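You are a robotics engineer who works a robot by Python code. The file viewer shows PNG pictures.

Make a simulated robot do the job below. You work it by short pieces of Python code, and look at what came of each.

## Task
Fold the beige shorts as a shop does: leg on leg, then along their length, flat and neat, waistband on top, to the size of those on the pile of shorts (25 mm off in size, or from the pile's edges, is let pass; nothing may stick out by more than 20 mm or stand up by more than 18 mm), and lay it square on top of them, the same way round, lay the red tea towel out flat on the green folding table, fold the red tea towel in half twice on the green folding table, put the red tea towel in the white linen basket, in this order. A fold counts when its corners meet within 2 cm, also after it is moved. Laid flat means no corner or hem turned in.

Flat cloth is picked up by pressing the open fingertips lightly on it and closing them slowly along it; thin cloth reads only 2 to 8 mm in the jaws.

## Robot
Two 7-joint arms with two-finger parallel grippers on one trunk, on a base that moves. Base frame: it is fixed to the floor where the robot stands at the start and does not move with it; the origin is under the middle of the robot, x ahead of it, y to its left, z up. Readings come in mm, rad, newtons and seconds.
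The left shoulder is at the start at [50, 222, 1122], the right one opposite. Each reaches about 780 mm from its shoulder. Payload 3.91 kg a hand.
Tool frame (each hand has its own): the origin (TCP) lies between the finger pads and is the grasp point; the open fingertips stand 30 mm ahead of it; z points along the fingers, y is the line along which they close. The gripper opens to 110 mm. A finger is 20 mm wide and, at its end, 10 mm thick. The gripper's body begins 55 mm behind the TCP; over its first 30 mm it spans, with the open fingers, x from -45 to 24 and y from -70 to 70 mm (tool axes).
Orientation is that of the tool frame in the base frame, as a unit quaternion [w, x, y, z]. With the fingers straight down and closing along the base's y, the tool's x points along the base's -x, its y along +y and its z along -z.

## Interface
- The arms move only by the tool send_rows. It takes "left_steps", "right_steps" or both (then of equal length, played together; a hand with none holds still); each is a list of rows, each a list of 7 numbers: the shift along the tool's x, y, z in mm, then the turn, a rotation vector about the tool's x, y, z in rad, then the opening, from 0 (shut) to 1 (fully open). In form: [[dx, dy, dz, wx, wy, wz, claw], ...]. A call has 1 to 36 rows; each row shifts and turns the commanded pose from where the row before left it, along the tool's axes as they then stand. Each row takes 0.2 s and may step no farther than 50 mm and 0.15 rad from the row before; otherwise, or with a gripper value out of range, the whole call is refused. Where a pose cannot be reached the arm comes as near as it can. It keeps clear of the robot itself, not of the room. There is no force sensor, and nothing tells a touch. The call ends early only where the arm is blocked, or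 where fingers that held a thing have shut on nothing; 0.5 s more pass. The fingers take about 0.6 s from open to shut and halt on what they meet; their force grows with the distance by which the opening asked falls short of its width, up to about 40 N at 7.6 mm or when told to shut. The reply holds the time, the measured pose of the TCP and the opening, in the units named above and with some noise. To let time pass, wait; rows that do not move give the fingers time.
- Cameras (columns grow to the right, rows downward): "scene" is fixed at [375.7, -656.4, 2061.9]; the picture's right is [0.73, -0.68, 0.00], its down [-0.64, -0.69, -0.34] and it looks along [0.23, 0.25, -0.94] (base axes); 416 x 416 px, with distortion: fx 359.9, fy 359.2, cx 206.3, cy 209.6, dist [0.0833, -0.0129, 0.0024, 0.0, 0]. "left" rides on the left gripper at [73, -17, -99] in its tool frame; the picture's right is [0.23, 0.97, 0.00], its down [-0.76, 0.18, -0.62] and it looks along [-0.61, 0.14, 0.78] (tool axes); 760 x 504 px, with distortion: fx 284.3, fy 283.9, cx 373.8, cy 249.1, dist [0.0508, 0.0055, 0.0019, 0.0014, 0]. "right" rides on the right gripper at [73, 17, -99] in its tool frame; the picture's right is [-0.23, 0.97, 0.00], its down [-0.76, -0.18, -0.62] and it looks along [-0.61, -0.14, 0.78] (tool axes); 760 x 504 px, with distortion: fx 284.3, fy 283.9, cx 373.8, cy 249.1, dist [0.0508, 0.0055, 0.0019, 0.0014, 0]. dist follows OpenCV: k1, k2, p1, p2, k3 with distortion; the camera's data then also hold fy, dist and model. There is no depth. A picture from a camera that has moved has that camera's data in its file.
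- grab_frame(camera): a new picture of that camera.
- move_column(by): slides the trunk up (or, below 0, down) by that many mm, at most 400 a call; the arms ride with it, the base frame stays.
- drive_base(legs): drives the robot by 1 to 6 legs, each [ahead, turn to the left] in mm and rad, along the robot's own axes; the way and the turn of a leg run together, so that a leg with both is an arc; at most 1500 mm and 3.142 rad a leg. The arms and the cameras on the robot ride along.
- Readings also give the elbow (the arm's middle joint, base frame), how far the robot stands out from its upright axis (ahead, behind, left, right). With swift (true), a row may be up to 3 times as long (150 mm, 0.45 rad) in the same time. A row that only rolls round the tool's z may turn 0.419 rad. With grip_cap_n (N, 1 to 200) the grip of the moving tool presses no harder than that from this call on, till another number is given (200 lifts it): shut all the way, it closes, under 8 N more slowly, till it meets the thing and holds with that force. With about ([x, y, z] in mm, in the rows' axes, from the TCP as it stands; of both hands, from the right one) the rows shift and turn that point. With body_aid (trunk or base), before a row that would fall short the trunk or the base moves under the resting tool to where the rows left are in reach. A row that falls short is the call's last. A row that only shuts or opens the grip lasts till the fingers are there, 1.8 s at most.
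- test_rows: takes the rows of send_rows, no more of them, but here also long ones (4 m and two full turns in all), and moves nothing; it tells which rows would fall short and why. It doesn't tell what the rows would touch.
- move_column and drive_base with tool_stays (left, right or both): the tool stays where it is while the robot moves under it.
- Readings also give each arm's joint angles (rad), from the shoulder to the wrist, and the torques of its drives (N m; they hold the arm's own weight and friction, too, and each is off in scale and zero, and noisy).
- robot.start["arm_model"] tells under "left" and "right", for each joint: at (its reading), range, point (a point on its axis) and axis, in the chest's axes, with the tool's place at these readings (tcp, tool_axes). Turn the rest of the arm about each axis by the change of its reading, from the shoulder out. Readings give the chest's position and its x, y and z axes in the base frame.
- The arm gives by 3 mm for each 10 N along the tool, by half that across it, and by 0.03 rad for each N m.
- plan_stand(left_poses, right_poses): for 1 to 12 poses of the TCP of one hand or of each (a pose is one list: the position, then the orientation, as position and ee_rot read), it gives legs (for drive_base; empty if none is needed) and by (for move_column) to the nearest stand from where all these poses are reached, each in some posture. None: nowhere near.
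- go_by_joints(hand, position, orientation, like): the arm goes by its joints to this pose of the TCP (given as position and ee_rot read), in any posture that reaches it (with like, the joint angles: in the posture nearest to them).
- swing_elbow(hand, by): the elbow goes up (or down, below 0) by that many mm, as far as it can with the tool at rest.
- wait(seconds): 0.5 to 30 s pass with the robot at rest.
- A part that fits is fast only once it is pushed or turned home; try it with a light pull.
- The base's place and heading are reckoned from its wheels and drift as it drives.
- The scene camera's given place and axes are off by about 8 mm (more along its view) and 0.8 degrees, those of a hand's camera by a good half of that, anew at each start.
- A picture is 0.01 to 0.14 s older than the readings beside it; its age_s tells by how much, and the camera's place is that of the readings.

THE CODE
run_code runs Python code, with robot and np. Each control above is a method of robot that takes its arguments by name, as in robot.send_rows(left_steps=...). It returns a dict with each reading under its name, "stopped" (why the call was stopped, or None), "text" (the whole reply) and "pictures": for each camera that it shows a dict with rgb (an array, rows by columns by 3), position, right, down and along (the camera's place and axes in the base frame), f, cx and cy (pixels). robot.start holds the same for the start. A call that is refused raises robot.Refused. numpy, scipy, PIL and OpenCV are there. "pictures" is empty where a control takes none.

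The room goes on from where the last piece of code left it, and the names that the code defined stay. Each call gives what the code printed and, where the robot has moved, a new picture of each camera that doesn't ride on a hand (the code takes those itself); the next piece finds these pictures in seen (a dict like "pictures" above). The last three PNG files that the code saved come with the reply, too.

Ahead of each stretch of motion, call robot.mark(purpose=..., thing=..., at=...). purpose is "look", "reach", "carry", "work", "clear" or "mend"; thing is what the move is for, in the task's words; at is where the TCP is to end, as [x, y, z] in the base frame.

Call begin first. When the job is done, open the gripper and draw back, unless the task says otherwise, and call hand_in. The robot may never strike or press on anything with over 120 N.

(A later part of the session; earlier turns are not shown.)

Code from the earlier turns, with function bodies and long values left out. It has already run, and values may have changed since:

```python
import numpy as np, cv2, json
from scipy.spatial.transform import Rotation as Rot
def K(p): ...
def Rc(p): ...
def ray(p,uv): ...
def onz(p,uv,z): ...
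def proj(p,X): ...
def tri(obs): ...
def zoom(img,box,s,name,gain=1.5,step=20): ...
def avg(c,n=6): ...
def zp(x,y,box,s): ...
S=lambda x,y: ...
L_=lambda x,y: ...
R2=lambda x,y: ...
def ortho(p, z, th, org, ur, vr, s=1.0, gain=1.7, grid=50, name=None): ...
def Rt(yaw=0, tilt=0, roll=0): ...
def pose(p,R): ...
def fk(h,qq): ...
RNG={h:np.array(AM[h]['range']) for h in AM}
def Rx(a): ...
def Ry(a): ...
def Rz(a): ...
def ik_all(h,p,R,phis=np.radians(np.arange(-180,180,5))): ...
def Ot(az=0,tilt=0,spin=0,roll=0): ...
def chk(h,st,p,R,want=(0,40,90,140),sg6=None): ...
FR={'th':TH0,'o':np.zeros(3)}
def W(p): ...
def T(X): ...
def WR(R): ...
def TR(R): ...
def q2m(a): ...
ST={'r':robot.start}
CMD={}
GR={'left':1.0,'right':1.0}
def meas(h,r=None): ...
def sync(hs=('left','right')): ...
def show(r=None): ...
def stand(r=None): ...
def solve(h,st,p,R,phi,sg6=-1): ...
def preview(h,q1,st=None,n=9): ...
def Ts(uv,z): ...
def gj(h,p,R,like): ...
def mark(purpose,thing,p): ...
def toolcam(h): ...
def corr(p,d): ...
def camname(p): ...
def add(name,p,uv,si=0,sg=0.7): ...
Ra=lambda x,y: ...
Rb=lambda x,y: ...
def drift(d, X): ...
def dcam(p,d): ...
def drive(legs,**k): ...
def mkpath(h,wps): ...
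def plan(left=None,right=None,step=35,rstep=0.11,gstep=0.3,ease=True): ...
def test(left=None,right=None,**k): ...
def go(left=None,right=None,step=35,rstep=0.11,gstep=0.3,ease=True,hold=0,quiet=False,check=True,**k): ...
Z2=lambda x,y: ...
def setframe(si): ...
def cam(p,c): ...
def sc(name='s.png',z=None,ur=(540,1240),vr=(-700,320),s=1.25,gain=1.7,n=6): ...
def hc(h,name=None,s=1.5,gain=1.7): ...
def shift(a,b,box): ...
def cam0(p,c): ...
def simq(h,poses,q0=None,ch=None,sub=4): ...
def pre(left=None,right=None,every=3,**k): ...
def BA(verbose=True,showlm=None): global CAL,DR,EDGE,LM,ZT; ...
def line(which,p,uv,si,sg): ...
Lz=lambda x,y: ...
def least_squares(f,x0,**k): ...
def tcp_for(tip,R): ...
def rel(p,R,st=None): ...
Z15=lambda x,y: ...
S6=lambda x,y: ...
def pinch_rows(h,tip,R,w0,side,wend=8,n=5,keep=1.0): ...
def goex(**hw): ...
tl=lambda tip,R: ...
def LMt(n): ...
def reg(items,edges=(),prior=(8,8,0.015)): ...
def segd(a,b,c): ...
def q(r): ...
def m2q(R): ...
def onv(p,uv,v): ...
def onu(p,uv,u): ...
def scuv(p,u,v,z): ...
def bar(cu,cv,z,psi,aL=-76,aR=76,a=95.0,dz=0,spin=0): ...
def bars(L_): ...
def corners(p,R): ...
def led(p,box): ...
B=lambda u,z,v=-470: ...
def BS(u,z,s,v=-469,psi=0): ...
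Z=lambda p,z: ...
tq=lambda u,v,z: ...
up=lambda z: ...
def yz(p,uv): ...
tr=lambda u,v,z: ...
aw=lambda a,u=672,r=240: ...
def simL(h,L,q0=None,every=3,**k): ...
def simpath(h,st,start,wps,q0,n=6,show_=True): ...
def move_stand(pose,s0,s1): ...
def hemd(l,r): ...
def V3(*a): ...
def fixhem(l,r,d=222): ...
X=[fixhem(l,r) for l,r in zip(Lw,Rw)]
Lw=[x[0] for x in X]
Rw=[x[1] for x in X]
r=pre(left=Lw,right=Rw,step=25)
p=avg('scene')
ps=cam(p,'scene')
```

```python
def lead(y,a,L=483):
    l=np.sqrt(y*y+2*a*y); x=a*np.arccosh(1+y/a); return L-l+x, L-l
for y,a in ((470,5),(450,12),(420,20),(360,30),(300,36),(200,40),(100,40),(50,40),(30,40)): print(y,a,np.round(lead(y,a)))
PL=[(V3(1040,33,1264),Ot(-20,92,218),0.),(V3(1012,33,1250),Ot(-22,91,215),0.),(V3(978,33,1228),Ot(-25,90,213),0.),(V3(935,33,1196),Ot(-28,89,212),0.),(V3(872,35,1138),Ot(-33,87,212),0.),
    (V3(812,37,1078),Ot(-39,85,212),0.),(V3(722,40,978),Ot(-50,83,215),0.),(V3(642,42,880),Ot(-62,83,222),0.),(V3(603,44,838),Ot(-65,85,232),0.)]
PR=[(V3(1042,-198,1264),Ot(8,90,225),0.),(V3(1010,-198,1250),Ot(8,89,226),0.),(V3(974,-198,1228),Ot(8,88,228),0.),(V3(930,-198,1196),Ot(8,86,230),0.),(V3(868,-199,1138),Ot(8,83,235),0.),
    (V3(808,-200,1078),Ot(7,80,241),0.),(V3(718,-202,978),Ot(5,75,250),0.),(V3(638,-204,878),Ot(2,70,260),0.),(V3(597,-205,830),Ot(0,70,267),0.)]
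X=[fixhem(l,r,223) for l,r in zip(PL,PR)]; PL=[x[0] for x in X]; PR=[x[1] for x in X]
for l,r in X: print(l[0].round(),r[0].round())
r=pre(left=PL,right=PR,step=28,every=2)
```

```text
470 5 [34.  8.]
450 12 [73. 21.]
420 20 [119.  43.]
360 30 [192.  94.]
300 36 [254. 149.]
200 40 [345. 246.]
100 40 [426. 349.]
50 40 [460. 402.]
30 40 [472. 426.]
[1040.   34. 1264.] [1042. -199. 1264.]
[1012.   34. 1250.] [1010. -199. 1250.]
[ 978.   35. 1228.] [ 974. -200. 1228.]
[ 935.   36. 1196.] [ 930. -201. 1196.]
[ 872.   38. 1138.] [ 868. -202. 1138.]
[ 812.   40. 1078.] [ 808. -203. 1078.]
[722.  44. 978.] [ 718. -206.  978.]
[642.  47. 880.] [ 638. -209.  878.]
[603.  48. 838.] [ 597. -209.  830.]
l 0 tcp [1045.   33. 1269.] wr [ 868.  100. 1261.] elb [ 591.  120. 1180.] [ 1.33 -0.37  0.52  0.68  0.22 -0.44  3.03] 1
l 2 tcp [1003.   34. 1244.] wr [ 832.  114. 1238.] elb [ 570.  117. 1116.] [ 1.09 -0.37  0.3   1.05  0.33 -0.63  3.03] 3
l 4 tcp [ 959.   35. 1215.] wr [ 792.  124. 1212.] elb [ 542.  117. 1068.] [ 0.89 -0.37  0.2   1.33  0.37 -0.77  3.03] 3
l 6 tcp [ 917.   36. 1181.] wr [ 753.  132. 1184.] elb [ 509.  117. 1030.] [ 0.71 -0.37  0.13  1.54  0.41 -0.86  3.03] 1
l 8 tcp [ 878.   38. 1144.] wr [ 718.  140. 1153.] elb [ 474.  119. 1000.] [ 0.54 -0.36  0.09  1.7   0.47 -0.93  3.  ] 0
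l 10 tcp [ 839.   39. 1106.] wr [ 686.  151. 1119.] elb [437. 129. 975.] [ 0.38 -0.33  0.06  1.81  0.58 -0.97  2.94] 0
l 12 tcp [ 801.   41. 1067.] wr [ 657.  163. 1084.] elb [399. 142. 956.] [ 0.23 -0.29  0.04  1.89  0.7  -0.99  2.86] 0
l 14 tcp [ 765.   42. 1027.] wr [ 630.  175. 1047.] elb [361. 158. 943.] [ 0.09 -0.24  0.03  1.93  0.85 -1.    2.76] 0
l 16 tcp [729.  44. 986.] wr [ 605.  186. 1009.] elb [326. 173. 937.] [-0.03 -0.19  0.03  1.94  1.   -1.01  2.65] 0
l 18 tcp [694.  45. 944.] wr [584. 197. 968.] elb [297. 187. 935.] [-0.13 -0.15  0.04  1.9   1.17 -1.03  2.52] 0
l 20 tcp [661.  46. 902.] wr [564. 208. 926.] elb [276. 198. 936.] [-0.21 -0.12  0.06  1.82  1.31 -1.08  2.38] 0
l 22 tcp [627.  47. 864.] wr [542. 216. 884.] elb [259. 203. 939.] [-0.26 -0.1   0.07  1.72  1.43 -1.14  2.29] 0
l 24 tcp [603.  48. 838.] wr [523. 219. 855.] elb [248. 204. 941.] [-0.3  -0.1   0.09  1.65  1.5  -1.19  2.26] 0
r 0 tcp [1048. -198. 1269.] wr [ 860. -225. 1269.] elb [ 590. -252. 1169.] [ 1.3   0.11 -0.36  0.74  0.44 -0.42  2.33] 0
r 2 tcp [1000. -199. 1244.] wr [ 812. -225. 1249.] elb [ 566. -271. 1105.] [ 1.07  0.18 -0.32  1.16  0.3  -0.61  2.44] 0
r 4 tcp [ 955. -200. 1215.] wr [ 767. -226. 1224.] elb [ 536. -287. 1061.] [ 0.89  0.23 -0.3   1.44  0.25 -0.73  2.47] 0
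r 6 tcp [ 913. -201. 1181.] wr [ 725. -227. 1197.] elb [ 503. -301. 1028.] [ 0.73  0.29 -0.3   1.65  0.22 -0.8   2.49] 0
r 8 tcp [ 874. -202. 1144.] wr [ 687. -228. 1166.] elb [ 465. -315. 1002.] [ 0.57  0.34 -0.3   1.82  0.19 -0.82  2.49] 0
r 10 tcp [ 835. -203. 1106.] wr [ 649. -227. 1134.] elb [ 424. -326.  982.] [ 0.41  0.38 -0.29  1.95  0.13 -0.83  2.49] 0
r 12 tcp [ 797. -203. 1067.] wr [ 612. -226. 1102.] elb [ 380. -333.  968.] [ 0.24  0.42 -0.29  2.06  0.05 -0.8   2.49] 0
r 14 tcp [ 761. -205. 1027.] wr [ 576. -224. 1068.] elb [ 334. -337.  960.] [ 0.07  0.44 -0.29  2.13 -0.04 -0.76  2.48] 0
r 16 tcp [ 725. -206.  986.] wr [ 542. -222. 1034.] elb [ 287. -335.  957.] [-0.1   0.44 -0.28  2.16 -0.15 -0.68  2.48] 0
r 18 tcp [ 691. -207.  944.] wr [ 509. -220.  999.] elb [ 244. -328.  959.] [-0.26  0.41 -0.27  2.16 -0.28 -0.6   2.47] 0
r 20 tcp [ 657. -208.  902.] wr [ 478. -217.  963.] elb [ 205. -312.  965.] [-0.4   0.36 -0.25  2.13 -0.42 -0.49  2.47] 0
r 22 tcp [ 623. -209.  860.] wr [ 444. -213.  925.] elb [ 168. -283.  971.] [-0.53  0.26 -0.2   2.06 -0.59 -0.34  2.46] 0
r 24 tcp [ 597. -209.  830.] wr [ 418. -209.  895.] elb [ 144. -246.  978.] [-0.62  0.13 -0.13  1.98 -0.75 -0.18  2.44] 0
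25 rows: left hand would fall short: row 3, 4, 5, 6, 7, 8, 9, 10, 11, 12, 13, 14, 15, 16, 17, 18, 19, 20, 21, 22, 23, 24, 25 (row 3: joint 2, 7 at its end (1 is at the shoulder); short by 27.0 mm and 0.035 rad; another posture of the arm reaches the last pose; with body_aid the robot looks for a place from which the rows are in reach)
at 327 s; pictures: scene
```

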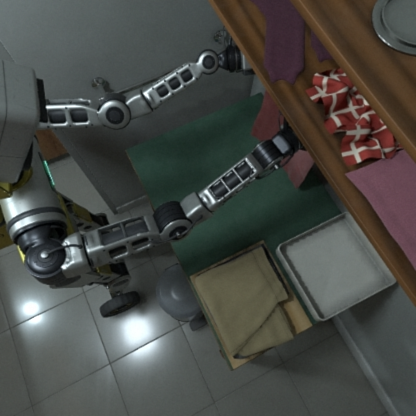

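```python
PL=[(V3(1040,33,1264),Ot(-20,92,208),0.),(V3(1012,33,1250),Ot(-22,91,200),0.),(V3(978,33,1228),Ot(-25,90,195),0.),(V3(935,33,1196),Ot(-28,89,193),0.),(V3(872,35,1138),Ot(-33,87,193),0.),
    (V3(812,37,1078),Ot(-39,85,196),0.),(V3(722,40,978),Ot(-50,83,207),0.),(V3(642,42,880),Ot(-62,83,222),0.),(V3(603,44,838),Ot(-65,85,232),0.)]
X=[fixhem(l,r,223) for l,r in zip(PL,PR)]; PL=[x[0] for x in X]; PR=[x[1] for x in X]
r=pre(left=PL,right=PR,step=28,every=3)
if 'every row' in r['text']:
    mark('work','red tea towel',PR[3][0])
    go(left=PL[:4],right=PR[:4],step=20)
    p=avg('scene'); zoom(p,(210,70,340,210),8,'s.png',1.9,10)
    pr=hc('right','r.png')
```

```text
l 0 tcp [1051.   33. 1276.] wr [ 872.   98. 1269.] elb [ 594.  122. 1196.] [ 1.39 -0.37  0.59  0.61  0.18 -0.41  2.97] 0
l 3 tcp [1006.   34. 1247.] wr [ 831.  107. 1244.] elb [ 571.  117. 1119.] [ 1.09 -0.37  0.26  1.04  0.24 -0.62  2.87] 0
l 6 tcp [ 941.   35. 1201.] wr [ 773.  123. 1204.] elb [ 528.  117. 1050.] [ 0.8  -0.37  0.14  1.44  0.35 -0.81  2.76] 0
l 9 tcp [ 880.   37. 1146.] wr [ 720.  138. 1155.] elb [ 476.  122. 1001.] [ 0.55 -0.35  0.08  1.69  0.46 -0.92  2.69] 0
l 12 tcp [ 822.   39. 1088.] wr [ 673.  155. 1104.] elb [420. 134. 966.] [ 0.31 -0.32  0.05  1.85  0.63 -0.98  2.62] 0
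l 15 tcp [ 766.   41. 1028.] wr [ 631.  173. 1049.] elb [363. 149. 946.] [ 0.1  -0.27  0.05  1.93  0.83 -1.02  2.54] 0
l 18 tcp [712.  42. 967.] wr [595. 190. 990.] elb [312. 165. 939.] [-0.08 -0.23  0.07  1.92  1.05 -1.06  2.43] 0
l 21 tcp [661.  44. 903.] wr [564. 205. 927.] elb [277. 179. 939.] [-0.2  -0.18  0.1   1.82  1.26 -1.14  2.33] 0
l 24 tcp [611.  45. 846.] wr [529. 216. 864.] elb [253. 185. 942.] [-0.28 -0.17  0.14  1.67  1.42 -1.23  2.26] 0
l 25 tcp [603.  46. 838.] wr [523. 217. 855.] elb [250. 186. 943.] [-0.29 -0.17  0.15  1.65  1.44 -1.25  2.25] 0
r 0 tcp [1056. -198. 1276.] wr [ 868. -225. 1276.] elb [ 594. -247. 1188.] [ 1.37  0.09 -0.37  0.62  0.5  -0.38  2.28] 0
r 3 tcp [1004. -200. 1247.] wr [ 816. -227. 1251.] elb [ 568. -270. 1109.] [ 1.09  0.17 -0.32  1.13  0.31 -0.6   2.43] 0
r 6 tcp [ 936. -202. 1201.] wr [ 748. -229. 1213.] elb [ 522. -294. 1046.] [ 0.82  0.26 -0.3   1.54  0.25 -0.76  2.48] 0
r 9 tcp [ 876. -204. 1146.] wr [ 689. -230. 1168.] elb [ 467. -315. 1004.] [ 0.58  0.34 -0.29  1.81  0.2  -0.82  2.49] 0
r 12 tcp [ 818. -205. 1088.] wr [ 632. -229. 1120.] elb [ 404. -331.  975.] [ 0.33  0.4  -0.29  2.    0.1  -0.82  2.48] 0
r 15 tcp [ 762. -207. 1028.] wr [ 578. -226. 1070.] elb [ 335. -338.  960.] [ 0.07  0.44 -0.28  2.12 -0.03 -0.76  2.48] 0
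r 18 tcp [ 708. -208.  966.] wr [ 526. -223. 1018.] elb [ 266. -333.  958.] [-0.18  0.43 -0.26  2.17 -0.2  -0.64  2.47] 0
r 21 tcp [ 658. -210.  902.] wr [ 478. -219.  964.] elb [ 205. -313.  965.] [-0.4   0.37 -0.24  2.13 -0.4  -0.49  2.46] 0
r 24 tcp [ 605. -211.  839.] wr [ 427. -212.  904.] elb [ 151. -260.  976.] [-0.59  0.18 -0.15  2.01 -0.68 -0.23  2.44] 0
r 25 tcp [ 597. -210.  830.] wr [ 418. -210.  895.] elb [ 144. -246.  978.] [-0.62  0.14 -0.13  1.98 -0.73 -0.18  2.43] 0
26 rows: left hand would fall short: row 12 (row 12: the arm would meet the robot's body; short by 26.0 mm and 0.035 rad; another posture of the arm reaches the last pose; with body_aid the robot looks for a place from which the rows are in reach)
at 327 s; pictures: scene
```

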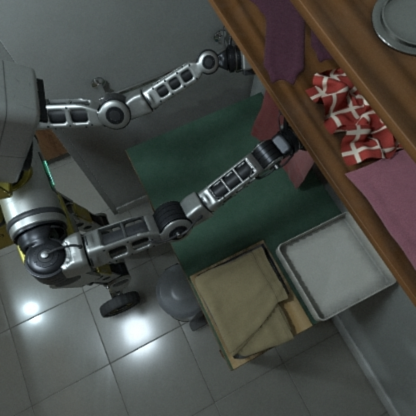

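```python
def mk(azs,sps):
    PL_=[(PL[i][0].copy(),Ot(azs[i],t,sps[i]),0.) for i,t in enumerate((92,91,90,89,87,85,83,83,85))]
    X=[fixhem(l,r,223) for l,r in zip(PL_,PR)]; return [x[0] for x in X],[x[1] for x in X]
for azs,sps in (((-23,-29,-35,-41,-47,-51,-57,-62,-65),(208,198,192,190,190,194,207,222,232)),
                ((-23,-30,-38,-46,-53,-57,-61,-64,-65),(206,195,188,186,187,192,207,222,232)),
                ((-22,-27,-32,-37,-43,-48,-55,-62,-65),(205,190,180,175,175,182,200,220,232))):
    a,b=mk(azs,sps); pre(left=a,step=28,every=4); test(left=a,right=b,step=28)
```

```text
l 0 tcp [1050.   34. 1275.] wr [ 873.  101. 1269.] elb [ 595.  123. 1195.] [ 1.39 -0.36  0.58  0.61  0.22 -0.43  2.94] 0
l 4 tcp [ 996.   37. 1240.] wr [ 835.  137. 1238.] elb [ 573.  123. 1118.] [ 1.1  -0.35  0.35  1.06  0.48 -0.78  2.55] 0
l 8 tcp [ 908.   39. 1173.] wr [ 771.  170. 1179.] elb [ 522.  125. 1039.] [ 0.76 -0.35  0.27  1.48  0.67 -1.1   2.41] 0
l 12 tcp [ 829.   42. 1096.] wr [ 707.  186. 1110.] elb [454. 127. 985.] [ 0.45 -0.35  0.22  1.74  0.8  -1.24  2.37] 0
l 16 tcp [ 754.   43. 1015.] wr [ 645.  197. 1036.] elb [377. 129. 955.] [ 0.15 -0.35  0.22  1.86  0.95 -1.29  2.36] 0
l 20 tcp [683.  44. 930.] wr [587. 206. 954.] elb [308. 133. 948.] [-0.09 -0.35  0.25  1.84  1.11 -1.33  2.29] 0
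l 24 tcp [612.  45. 847.] wr [530. 216. 865.] elb [265. 139. 950.] [-0.24 -0.34  0.31  1.67  1.27 -1.41  2.22] 0
l 25 tcp [603.  46. 838.] wr [523. 217. 855.] elb [262. 140. 951.] [-0.25 -0.33  0.32  1.65  1.29 -1.42  2.22] 0
26 rows: every row is in reach
26 rows: every row is in reach
l 0 tcp [1051.   34. 1276.] wr [ 873.  101. 1269.] elb [ 595.  124. 1196.] [ 1.39 -0.36  0.59  0.6   0.21 -0.42  2.95] 0
l 4 tcp [1010.   36. 1249.] wr [ 846.  133. 1246.] elb [ 581.  126. 1133.] [ 1.16 -0.34  0.37  0.97  0.47 -0.73  2.53] 0
l 8 tcp [ 926.   40. 1188.] wr [ 796.  179. 1192.] elb [ 544.  135. 1059.] [ 0.86 -0.31  0.3   1.35  0.74 -1.13  2.3 ] 0
l 12 tcp [ 846.   43. 1113.] wr [ 737.  197. 1126.] elb [ 484.  134. 1001.] [ 0.57 -0.32  0.28  1.62  0.86 -1.31  2.28] 0
l 16 tcp [ 771.   44. 1034.] wr [ 673.  205. 1054.] elb [408. 136. 961.] [ 0.27 -0.32  0.24  1.79  0.97 -1.37  2.32] 0
l 20 tcp [700.  44. 951.] wr [611. 211. 974.] elb [332. 139. 946.] [-0.01 -0.32  0.24  1.83  1.1  -1.38  2.31] 0
l 24 tcp [630.  45. 867.] wr [548. 215. 888.] elb [275. 142. 948.] [-0.21 -0.32  0.28  1.72  1.24 -1.39  2.24] 0
l 26 tcp [603.  46. 838.] wr [523. 217. 855.] elb [261. 143. 950.] [-0.26 -0.32  0.31  1.65  1.3  -1.41  2.22] 0
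27 rows: left hand would fall short: row 17 (row 17: the arm would meet the robot's body; short by 9.0 mm and 0.017 rad; another posture of the arm reaches the last pose; with body_aid the robot looks for a place from which the rows are in reach)
27 rows: left hand would fall short: row 17 (row 17: the arm would meet the robot's body; short by 15.0 mm and 0.035 rad; another posture of the arm reaches the last pose; with body_aid the robot looks for a place from which the rows are in reach)
l 0 tcp [1050.   33. 1276.] wr [ 873.  100. 1269.] elb [ 595.  123. 1195.] [ 1.39 -0.36  0.59  0.61  0.2  -0.42  2.96] 0
l 4 tcp [1019.   35. 1253.] wr [ 848.  119. 1249.] elb [ 582.  123. 1139.] [ 1.18 -0.35  0.36  0.93  0.37 -0.63  2.59] 0
l 8 tcp [ 942.   38. 1202.] wr [ 789.  150. 1204.] elb [ 541.  132. 1057.] [ 0.85 -0.32  0.2   1.37  0.57 -0.92  2.3 ] 0
l 12 tcp [ 863.   40. 1129.] wr [ 726.  172. 1140.] elb [478. 135. 996.] [ 0.54 -0.31  0.16  1.68  0.72 -1.1   2.21] 0
l 16 tcp [ 787.   42. 1052.] wr [ 665.  187. 1071.] elb [404. 135. 960.] [ 0.25 -0.32  0.16  1.85  0.86 -1.2   2.23] 0
l 20 tcp [716.  43. 971.] wr [609. 199. 994.] elb [331. 138. 946.] [-0.01 -0.32  0.19  1.89  1.03 -1.25  2.24] 0
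l 24 tcp [648.  44. 887.] wr [558. 210. 910.] elb [280. 142. 947.] [-0.19 -0.32  0.25  1.78  1.2  -1.32  2.21] 0
l 27 tcp [603.  46. 838.] wr [523. 217. 855.] elb [259. 147. 949.] [-0.26 -0.31  0.3   1.65  1.31 -1.39  2.22] 0
28 rows: every row is in reach
28 rows: left hand would fall short: row 17 (row 17: the arm would meet the robot's body; short by 17.0 mm and 0.035 rad; another posture of the arm reaches the last pose; with body_aid the robot looks for a place from which the rows are in reach)
at 327 s; pictures: scene
```

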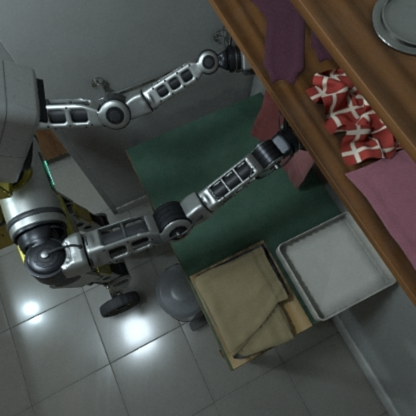

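```python
PL,PR=mk((-23,-29,-35,-41,-47,-51,-57,-62,-65),(208,198,192,190,190,194,207,222,232))
mark('work','red tea towel',PR[3][0])
go(left=PL[:4],right=PR[:4],step=20,hold=1)
p=avg('scene'); zoom(p,(200,70,340,220),8,'s.png',1.9,10)
pr=hc('right','r.png')
```

```text
11 rows
t 329.8 base [264.  10.] -2.1 chest z 1230.2
left [ 934.6   38.3 1196.1] err [-0.4 -0.1  0.1] 0.5 w 1.9 elb [ 545.  154. 1051.] q [ 0.84 -0.23  0.13  1.37  0.71 -0.96  2.55]
right [ 930.3 -205.8 1196.2] err [0.3 0.1 0.2] 0.3 w 1.9 elb [ 516. -303. 1044.] q [ 0.8   0.29 -0.32  1.57  0.24 -0.76  2.52]
at 331 s; pictures: scene, s.png, r.png
```

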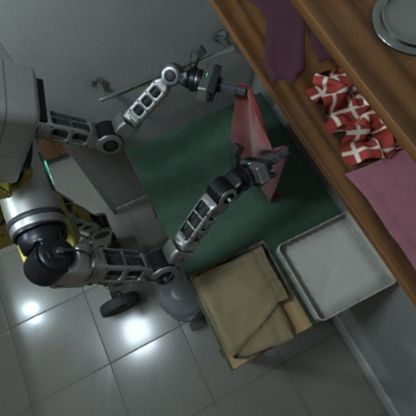

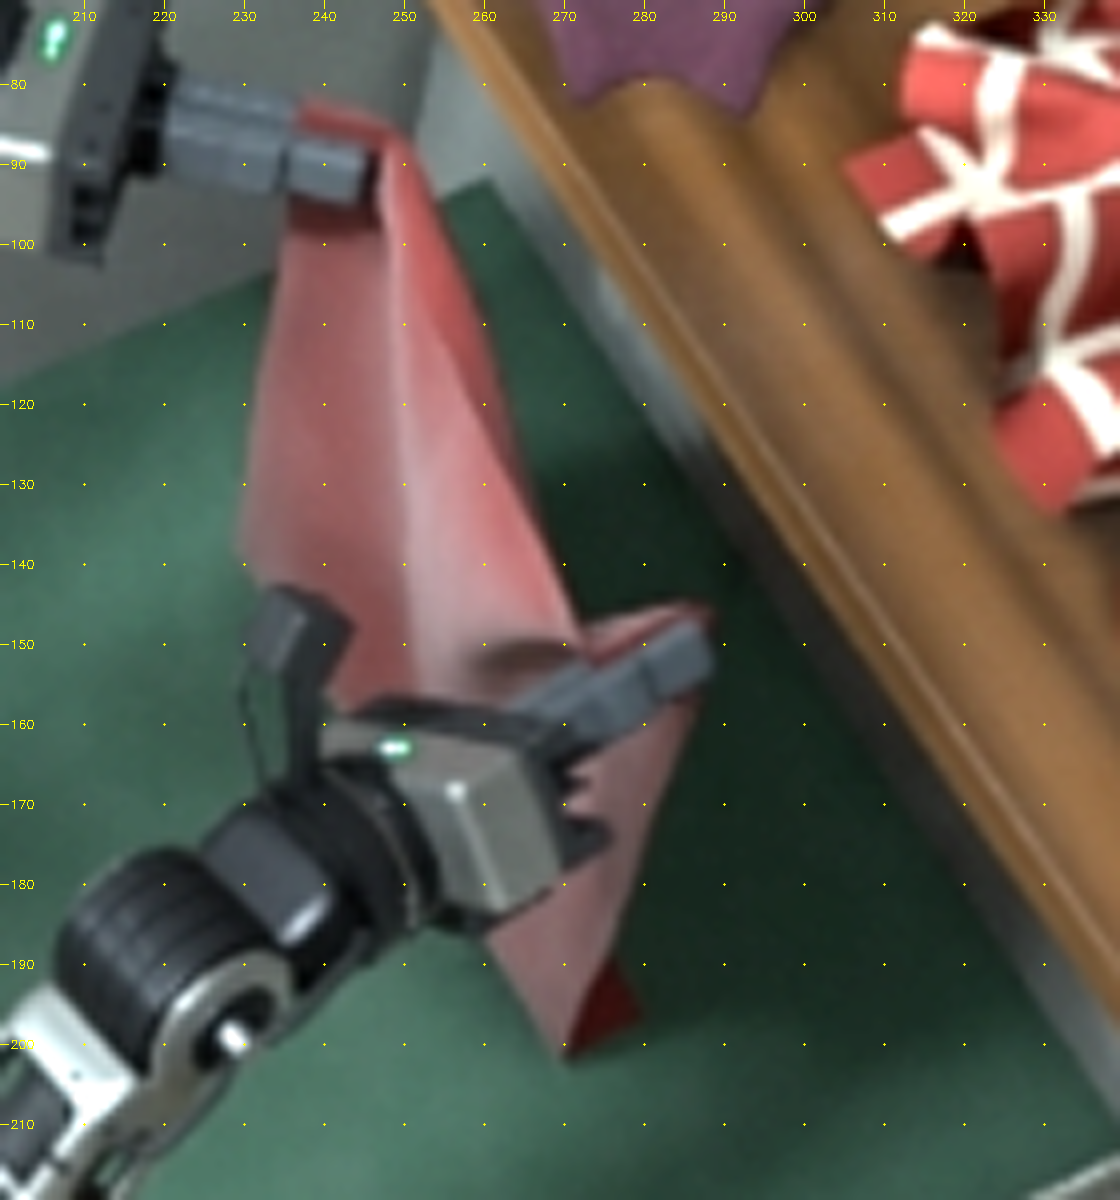

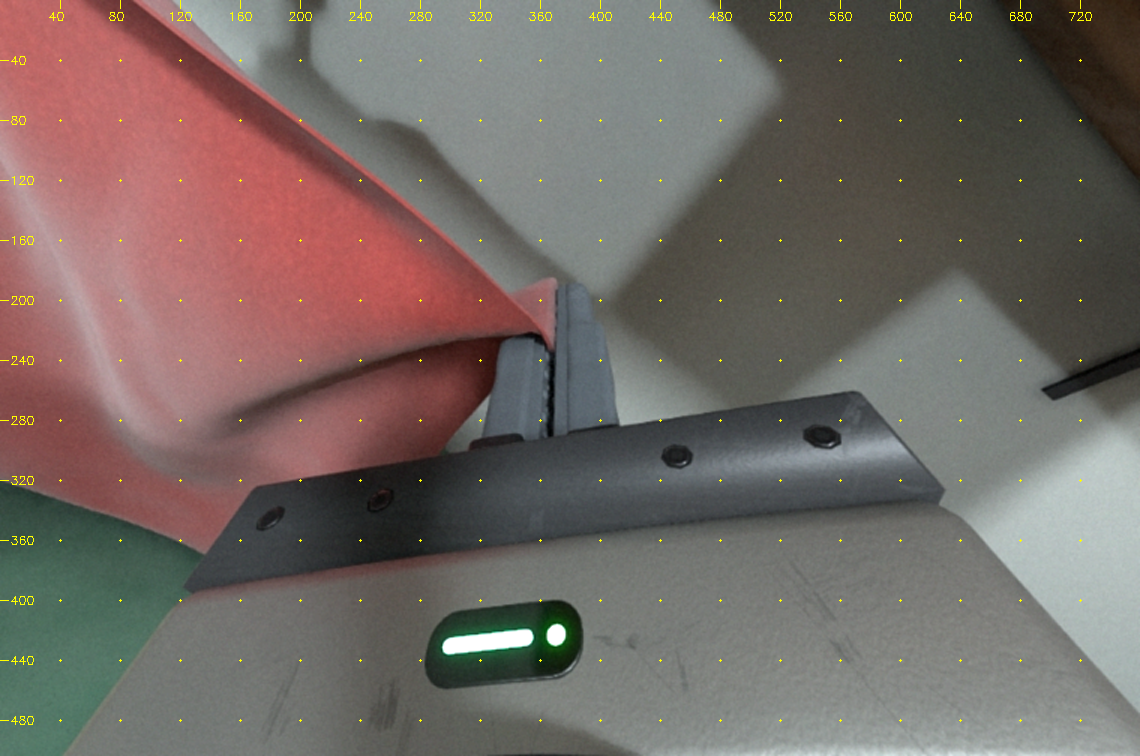

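```python
ps=cam(p,'scene')
for uv,zs in (((280,196.5),(781,)),((270,202),(781,795,810)),((229,139),(781,795,810,825))):
    for z in zs: print(uv,z,onz(ps,uv,z).round())
def chain(wp,L=0.472,n=24,cd=1.0,mu=0.8,kb=0.02,T_=2.5,lin=0.0,log=0.1):
    # wp: rows of (u,z) in mm, 0.2 s each
    wp=np.array(wp,float)/1000; ts=np.arange(len(wp))*0.2; dt=0.001; s=L/n
    x=np.c_[np.full(n+1,wp[0,0]),wp[0,1]-s*np.arange(n+1)]; v=np.zeros_like(x); h=wp[0].copy(); h2=h.copy(); out=[]
    B=9.81*kb**3
    for k in range(int(T_/dt)):
        t=k*dt; a=np.array([np.interp(t,ts,wp[:,0]),np.interp(t,ts,wp[:,1])]); h+=(a-h)*dt/0.05; h2+=(h-h2)*dt/0.05
        tg=np.gradient(x,axis=0); tg/=np.linalg.norm(tg,axis=1)[:,None]; nn=np.c_[-tg[:,1],tg[:,0]]; vn=(v*nn).sum(1)
        f=-(cd*0.6/0.2*np.abs(vn)*vn+lin*vn)[:,None]*nn; f[:,1]-=9.81
        c=x[:-2]-2*x[1:-1]+x[2:]; fb=np.zeros_like(x); fb[:-2]-=c; fb[1:-1]+=2*c; fb[2:]-=c; f+=B/s**4*fb
        x0=x.copy(); v+=f*dt; x=x+v*dt; x[0]=h2
        for it in range(8):
            for o in (0,1):
                i=np.arange(o,n,2); d=x[i+1]-x[i]; l=np.linalg.norm(d,axis=1)[:,None]; e=d*(1-s/l)/2; x[i]+=e; x[i+1]-=e; x[0]=h2
        pen=0.779-x[:,1]; m=pen>0; x[m,1]=0.779; dx=x[m,0]-x0[m,0]; x[m,0]-=np.sign(dx)*np.minimum(np.abs(dx),mu*pen[m])
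        v=(x-x0)/dt
        if k%int(log/dt)==0: out.append((t,x.copy()*1000))
    return out
# check against what just happened
wp=[(1058,1280),(1052,1273),(1042,1264),(1027,1256),(1010,1250),(992,1240),(974,1228),(957,1216),(941,1204),(930,1196)]
for L in (0.465,0.48):
  for mu in (0.5,1.0):
    o=chain(wp,L=L,mu=mu,T_=3); print(L,mu,'tip',o[-1][1][-1].round(),'on table',(o[-1][1][:,1]<781).sum()*20)
```

```text
(280, 196.5) 781 [1032. -206.  781.]
(270, 202) 781 [ 987. -207.  781.]
(270, 202) 795 [ 982. -211.  795.]
(270, 202) 810 [ 976. -215.  810.]
(229, 139) 781 [980. 105. 781.]
(229, 139) 795 [975.  99. 795.]
(229, 139) 810 [970.  91. 810.]
(229, 139) 825 [965.  84. 825.]
0.465 0.5 tip [997. 779.] on table 60
0.465 1.0 tip [997. 779.] on table 60
0.48 0.5 tip [1043.  779.] on table 60
0.48 1.0 tip [1044.  779.] on table 60
at 331 s; pictures: none, as the robot has not moved
```

```python
def trial(wp):
    for L,cd,lin,kb in ((0.465,1,0,0.02),(0.48,1,0,0.02),(0.465,0,0,0.015),(0.465,2,1.0,0.02),(0.465,1,0,0.027)):
        o=chain(wp,L=L,cd=cd,lin=lin,kb=kb,T_=len(wp)*0.2+1.0,log=0.05)
        tips=np.array([x[-1] for t,x in o]); k=np.argmax(tips[:,1]<780); x=o[-1][1]
        print(L,cd,lin,kb,'touch t %.2f u %.0f'%(o[k][0],tips[k,0]),'max u %.0f'%tips[:,0].max(),'final tip',x[-1].round(),'monotone',bool(np.all(np.diff(x[-8:,0])>0)),x[-8:,0].round())
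wp=[(925,1285),(955,1285),(1002,1280),(1032,1255),(1025,1210),(995,1175),(960,1145)]
trial(wp)
wp=[(935,1280),(965,1280),(1010,1275),(1035,1240),(1020,1195),(985,1165),(950,1140)]
trial(wp)
```

```text
0.465 1 0 0.02 touch t 0.75 u 1040 max u 1044 final tip [1024.  779.] monotone False [ 986.  992. 1005. 1024. 1043. 1062. 1043. 1024.]
0.48 1 0 0.02 touch t 0.70 u 1006 max u 1013 final tip [1000.  779.] monotone False [ 993. 1003. 1020. 1040. 1060. 1040. 1020. 1000.]
0.465 0 0 0.015 touch t 0.75 u 1062 max u 1074 final tip [1044.  779.] monotone False [ 976.  978.  986. 1005. 1024. 1044. 1063. 1044.]
0.465 2 1.0 0.02 touch t 0.75 u 1012 max u 1015 final tip [1011.  779.] monotone False [ 972.  979.  992. 1011. 1030. 1049. 1030. 1011.]
0.465 1 0 0.027 touch t 0.75 u 1040 max u 1041 final tip [1023.  779.] monotone False [ 984.  991. 1004. 1023. 1042. 1062. 1042. 1023.]
0.465 1 0 0.02 touch t 0.70 u 1019 max u 1025 final tip [1017.  779.] monotone False [ 979.  984.  997. 1017. 1036. 1056. 1036. 1017.]
0.48 1 0 0.02 touch t 0.60 u 984 max u 996 final tip [993. 779.] monotone False [ 982.  994. 1013. 1033. 1053. 1033. 1013.  993.]
0.465 0 0 0.015 touch t 0.75 u 1044 max u 1050 final tip [1016.  779.] monotone False [ 974.  982.  996. 1016. 1035. 1054. 1035. 1016.]
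0.465 2 1.0 0.02 touch t 0.70 u 1000 max u 1001 final tip [990. 779.] monotone False [ 986.  996. 1010. 1029. 1048. 1029. 1010.  990.]
0.465 1 0 0.027 touch t 0.70 u 1018 max u 1020 final tip [1012.  779.] monotone False [ 969.  977.  993. 1012. 1031. 1051. 1031. 1012.]
at 331 s; pictures: none, as the robot has not moved
```

```python
for wp in ([(925,1285),(955,1285),(1004,1285),(1040,1285),(1040,1270),(1030,1225),(1005,1188),(970,1155)],
           [(925,1285),(955,1285),(1004,1285),(1040,1285),(1042,1282),(1035,1240),(1015,1198),(980,1165)],
           [(905,1285),(945,1285),(994,1285),(1040,1285),(1042,1278),(1035,1232),(1012,1190),(977,1157)]):
    trial(wp); print()
```

```text
0.465 1 0 0.02 touch t 1.10 u 1124 max u 1126 final tip [1109.  779.] monotone True [ 997. 1005. 1016. 1032. 1051. 1070. 1090. 1109.]
0.48 1 0 0.02 touch t 1.00 u 1121 max u 1122 final tip [1113.  779.] monotone False [1031. 1042. 1056. 1073. 1093. 1113. 1133. 1113.]
0.465 0 0 0.015 touch t 1.10 u 1142 max u 1151 final tip [1082.  779.] monotone True [ 979.  981.  988. 1005. 1024. 1044. 1063. 1082.]
0.465 2 1.0 0.02 touch t 1.05 u 1093 max u 1095 final tip [1092.  779.] monotone True [ 985.  989.  998. 1014. 1033. 1053. 1072. 1092.]
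0.465 1 0 0.027 touch t 1.10 u 1125 max u 1126 final tip [1111.  779.] monotone True [ 998. 1006. 1018. 1034. 1052. 1072. 1091. 1111.]

0.465 1 0 0.02 touch t 1.15 u 1116 max u 1127 final tip [1102.  779.] monotone True [ 998. 1004. 1013. 1027. 1044. 1064. 1083. 1102.]
0.48 1 0 0.02 touch t 1.05 u 1129 max u 1129 final tip [1123.  779.] monotone True [1009. 1016. 1027. 1043. 1063. 1083. 1103. 1123.]
0.465 0 0 0.015 touch t 1.15 u 1128 max u 1152 final tip [1073.  779.] monotone False [1004. 1003.  998.  995. 1015. 1034. 1053. 1073.]
0.465 2 1.0 0.02 touch t 1.10 u 1096 max u 1096 final tip [1095.  779.] monotone True [ 998. 1001. 1006. 1018. 1037. 1056. 1076. 1095.]
0.465 1 0 0.027 touch t 1.15 u 1117 max u 1126 final tip [1106.  779.] monotone True [1001. 1007. 1016. 1030. 1048. 1067. 1087. 1106.]

0.465 1 0 0.02 touch t 1.10 u 1132 max u 1137 final tip [1110.  779.] monotone True [ 999. 1006. 1017. 1033. 1052. 1071. 1090. 1110.]
0.48 1 0 0.02 touch t 1.05 u 1135 max u 1135 final tip [1126.  779.] monotone True [1005. 1014. 1027. 1046. 1066. 1086. 1106. 1126.]
0.465 0 0 0.015 touch t 1.15 u 1145 max u 1166 final tip [1079.  779.] monotone False [ 999.  995.  987. 1001. 1021. 1040. 1059. 1079.]
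0.465 2 1.0 0.02 touch t 1.15 u 1088 max u 1100 final tip [1088.  779.] monotone True [ 986.  988.  995. 1011. 1030. 1049. 1069. 1088.]
0.465 1 0 0.027 touch t 1.10 u 1132 max u 1136 final tip [1112.  779.] monotone True [1001. 1009. 1020. 1035. 1054. 1073. 1093. 1112.]
at 331 s; pictures: none, as the robot has not moved
```

```python
trial([(900,1280),(945,1280),(993,1280),(1028,1280),(1033,1277),(1025,1235),(1000,1195),(965,1165)])
RL=Ot(-25,91,192); RR=Ot(8,90,225)
l,r=fixhem((V3(903,36,1280),RL,0.),(V3(897,-203,1280),RR,0.),222); print(l[0],r[0])
mark('mend','red tea towel',r[0])
go(left=[l],right=[r],step=22)
vl,vr=l[0][1],r[0][1]
```

```text
0.465 1 0 0.02 touch t 1.10 u 1109 max u 1115 final tip [1088.  779.] monotone True [ 984.  990.  999. 1013. 1030. 1050. 1069. 1088.]
0.48 1 0 0.02 touch t 1.10 u 1105 max u 1115 final tip [1103.  779.] monotone True [ 990.  996. 1006. 1023. 1043. 1063. 1083. 1103.]
0.465 0 0 0.015 touch t 1.15 u 1117 max u 1140 final tip [1053.  779.] monotone False [ 973.  970.  970.  976.  995. 1014. 1034. 1053.]
0.465 2 1.0 0.02 touch t 1.10 u 1085 max u 1085 final tip [1084.  779.] monotone True [ 984.  988.  994. 1007. 1026. 1045. 1064. 1084.]
0.465 1 0 0.027 touch t 1.10 u 1109 max u 1114 final tip [1091.  779.] monotone True [ 986.  992. 1001. 1015. 1033. 1052. 1072. 1091.]
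[ 903.      33.559 1280.   ] [ 897.    -200.559 1280.   ]
NOT SENT: left hand would fall short: row 6 (row 6: the arm would meet the robot's body; short by 4.0 mm and 0.017 rad; another posture of the arm reaches the last pose; with body_aid the robot looks for a place from which the rows are in reach)
Traceback (most recent call last):
  File "code160", line 5, in <module>
    go(left=[l],right=[r],step=22)
    ~~^^^^^^^^^^^^^^^^^^^^^^^^^^^^
  File "code18", line 43, in go
    if 'short' in tt: print('NOT SENT:',tt); raise RuntimeError('unreachable')
                                             ^^^^^^^^^^^^^^^^^^^^^^^^^^^^^^^^^
RuntimeError: unreachable
at 331 s; pictures: scene
```

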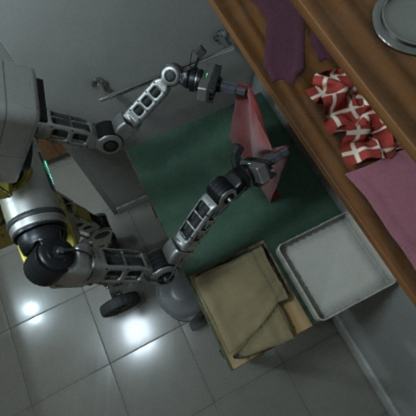

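```python
def rawrows(seq):
    out={}; fin={}
    for h,L_ in seq.items():
        p0,R0=CMD[h]; rows=[]
        for p_,R_,g in L_:
            p1,R1=W(p_),WR(R_); rows.append([float(x) for x in (*(R0.T@(p1-p0)),*Rot.from_matrix(R0.T@R1).as_rotvec(),g)]); p0,R0=p1,R1
        out[h+'_steps']=rows; fin[h]=(p0,R0,g)
    return out,fin
def sendraw(seq,**k):
    out,fin=rawrows(seq); tt=robot.test_rows(**out)['text']
    if 'short' in tt: print(tt); raise RuntimeError('unreachable')
    r=robot.send_rows(**out,**k); ST['r']=r
    for h in fin: CMD[h]=fin[h][:2]; GR[h]=fin[h][2]
    show(r)
    if r['stopped']: print(r['text']); sync(list(fin)); raise RuntimeError('stopped')
    return r
def swing(az0,az1,sp,v0):
    us=(900,945,993,1028,1033,1025,1000,965); zs=(1280,1280,1280,1280,1277,1235,1195,1165); azs=np.interp(us,(900,1033),(az0,az1)); azs[5:]=az1-np.array([1,4,9])
    X=[fixhem((V3(u+3,v0,z),Ot(a,91,sp),0.),(V3(u-3,v0-238,z),RR,0.),222) for u,z,a in zip(us,zs,azs)]
    return [x[0] for x in X],[x[1] for x in X]
for az0,az1,sp,v0 in ((-38,-30,183,45),(-40,-32,186,50),(-35,-28,180,50)):
    a,b=swing(az0,az1,sp,v0); out,fin=rawrows({'left':a,'right':b}); print(az0,az1,sp,v0,robot.test_rows(**out)['text'])
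    s=simq('left',[(W(x[0]),WR(x[1]),0) for x in a],sub=10)
    for x in s[::2]: print('  ',x[3].round(),x[2].round(),x[1].round(),x[0].round(2))
```

```text
-38 -30 183 45 every row is in reach
   [ 903.   47. 1280.] [ 753.  164. 1277.] [ 555.  152. 1067.] [ 0.9  -0.24  0.09  1.57  0.56 -1.07  2.67]
   [ 996.   45. 1280.] [ 836.  147. 1277.] [ 589.  160. 1127.] [ 1.14 -0.21  0.12  1.06  0.57 -0.77  2.56]
   [1036.   45. 1277.] [ 872.  140. 1274.] [ 604.  167. 1170.] [ 1.3  -0.18  0.14  0.72  0.65 -0.59  2.44]
   [1003.   46. 1195.] [ 846.  152. 1192.] [ 575.  166. 1092.] [ 1.01 -0.19  0.13  0.99  0.79 -0.67  2.31]
-40 -32 186 50 every row is in reach
   [ 903.   52. 1280.] [ 758.  174. 1277.] [ 558.  156. 1069.] [ 0.92 -0.22  0.11  1.56  0.61 -1.1   2.69]
   [ 996.   51. 1280.] [ 839.  158. 1277.] [ 591.  164. 1129.] [ 1.15 -0.19  0.15  1.04  0.63 -0.81  2.55]
   [1036.   50. 1277.] [ 875.  151. 1274.] [ 605.  172. 1173.] [ 1.31 -0.17  0.17  0.7   0.71 -0.63  2.41]
   [1003.   51. 1195.] [ 849.  163. 1192.] [ 577.  169. 1095.] [ 1.03 -0.18  0.17  0.97  0.83 -0.72  2.29]
-35 -28 180 50 every row is in reach
   [ 903.   51. 1280.] [ 747.  160. 1277.] [ 553.  151. 1063.] [ 0.89 -0.24  0.07  1.6   0.49 -1.05  2.67]
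   [ 996.   50. 1280.] [ 832.  145. 1277.] [ 588.  160. 1123.] [ 1.13 -0.2   0.11  1.08  0.51 -0.76  2.56]
   [1036.   49. 1277.] [ 868.  139. 1274.] [ 603.  167. 1165.] [ 1.28 -0.18  0.12  0.75  0.59 -0.58  2.46]
   [1003.   50. 1195.] [ 842.  151. 1192.] [ 573.  169. 1088.] [ 1.   -0.18  0.1   1.02  0.75 -0.64  2.32]
at 331 s; pictures: scene
```

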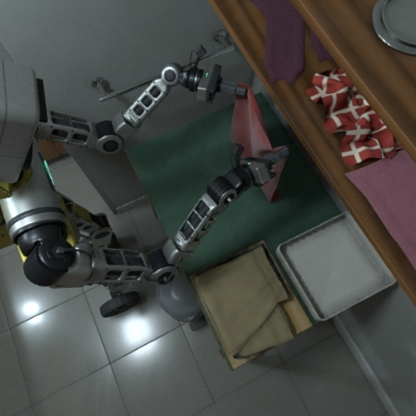

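```python
SA,SB=swing(-38,-30,186,45)
mark('mend','red tea towel',SB[0][0])
go(left=SA[:1],right=SB[:1],step=18,hold=2)
```

```text
9 rows
t 333.1 base [264.  10.] -2.1 chest z 1230.0
left [ 903.    46.5 1280.1] err [ 0.  -0.1  0.1] 0.3 w 1.9 elb [ 554.  146. 1068.] q [ 0.91 -0.26  0.1   1.57  0.54 -1.08  2.71]
right [ 897.3 -194.5 1280.3] err [0.3 0.1 0.3] 0.2 w 1.9 elb [ 535. -298. 1064.] q [ 0.89  0.27 -0.28  1.72  0.24 -0.95  2.61]
at 333 s; pictures: scene
```

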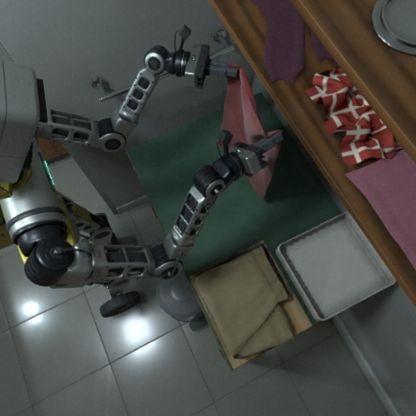

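```python
p=avg('scene'); zoom(p,(190,60,330,220),7,'s.png',1.9,10)
a=robot.grab_frame(camera='scene'); print(a['clock'] if 'clock' in a else a['text'])
out,fin=rawrows({'left':SA[1:],'right':SB[1:]}); print(robot.test_rows(**out)['text']); print(np.round(out['left_steps'],2))
```

```text
taken
every row is in reach
[[  2.22 -27.1   35.86   0.05   0.     0.     0.  ]
 [  2.15 -27.07  39.59   0.05   0.01   0.     0.  ]
 [  1.4  -18.26  29.83   0.04   0.     0.     0.  ]
 [ -2.8   -2.76   4.3    0.01   0.     0.     0.  ]
 [-42.04  -0.62  -7.79  -0.02  -0.    -0.     0.  ]
 [-40.67   8.02 -22.51  -0.05  -0.01  -0.     0.  ]
 [-31.26  15.38 -30.21  -0.09  -0.01  -0.     0.  ]]
at 336 s; pictures: scene, s.png
```

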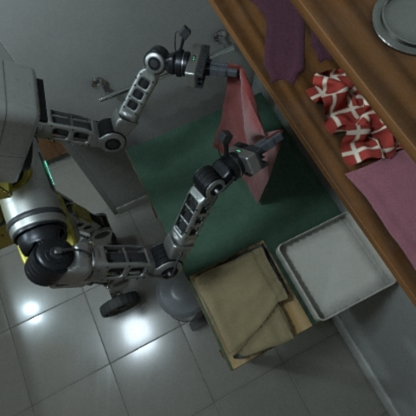

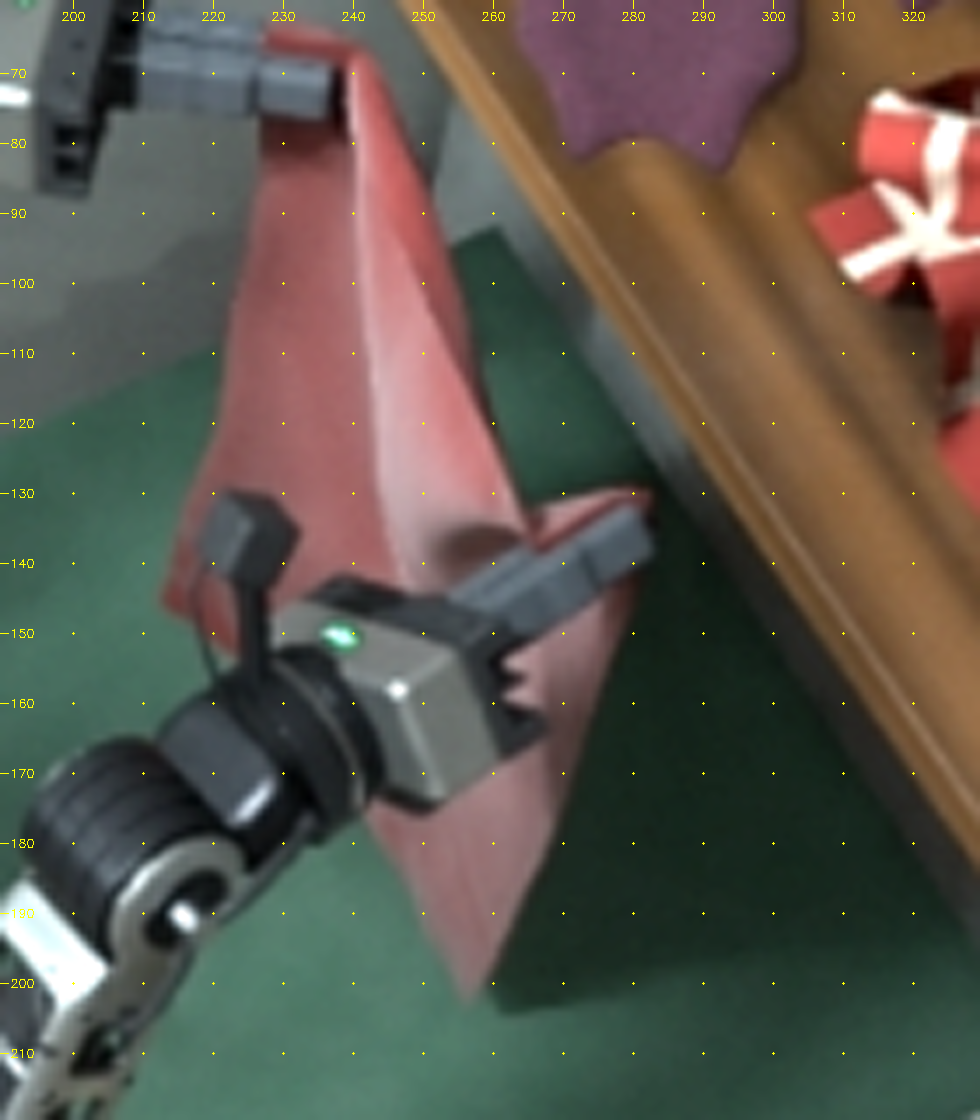

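```python
mark('work','red tea towel',SB[-1][0])
t0=ST['r']['clock']
r=sendraw({'left':SA[1:],'right':SB[1:]})
p=avg('scene'); zoom(p,(200,70,340,220),8,'s.png',1.9,10)
pr=hc('right','r.png')
```

```text
t 337.7 base [264.  10.] -2.1 chest z 1230.2
left [ 967.4   46.8 1164.8] err [-0.6 -0.  -0.2] 0.3 w 1.9 elb [ 551.  168. 1054.] q [ 0.86 -0.18  0.13  1.18  0.86 -0.78  2.31]
right [ 961.2 -195.  1165. ] err [-0.8 -0.1  0. ] 0.1 w 1.9 elb [ 520. -277. 1038.] q [ 0.79  0.2  -0.3   1.38  0.2  -0.53  2.54]
at 340 s; pictures: scene, s.png, r.png
```

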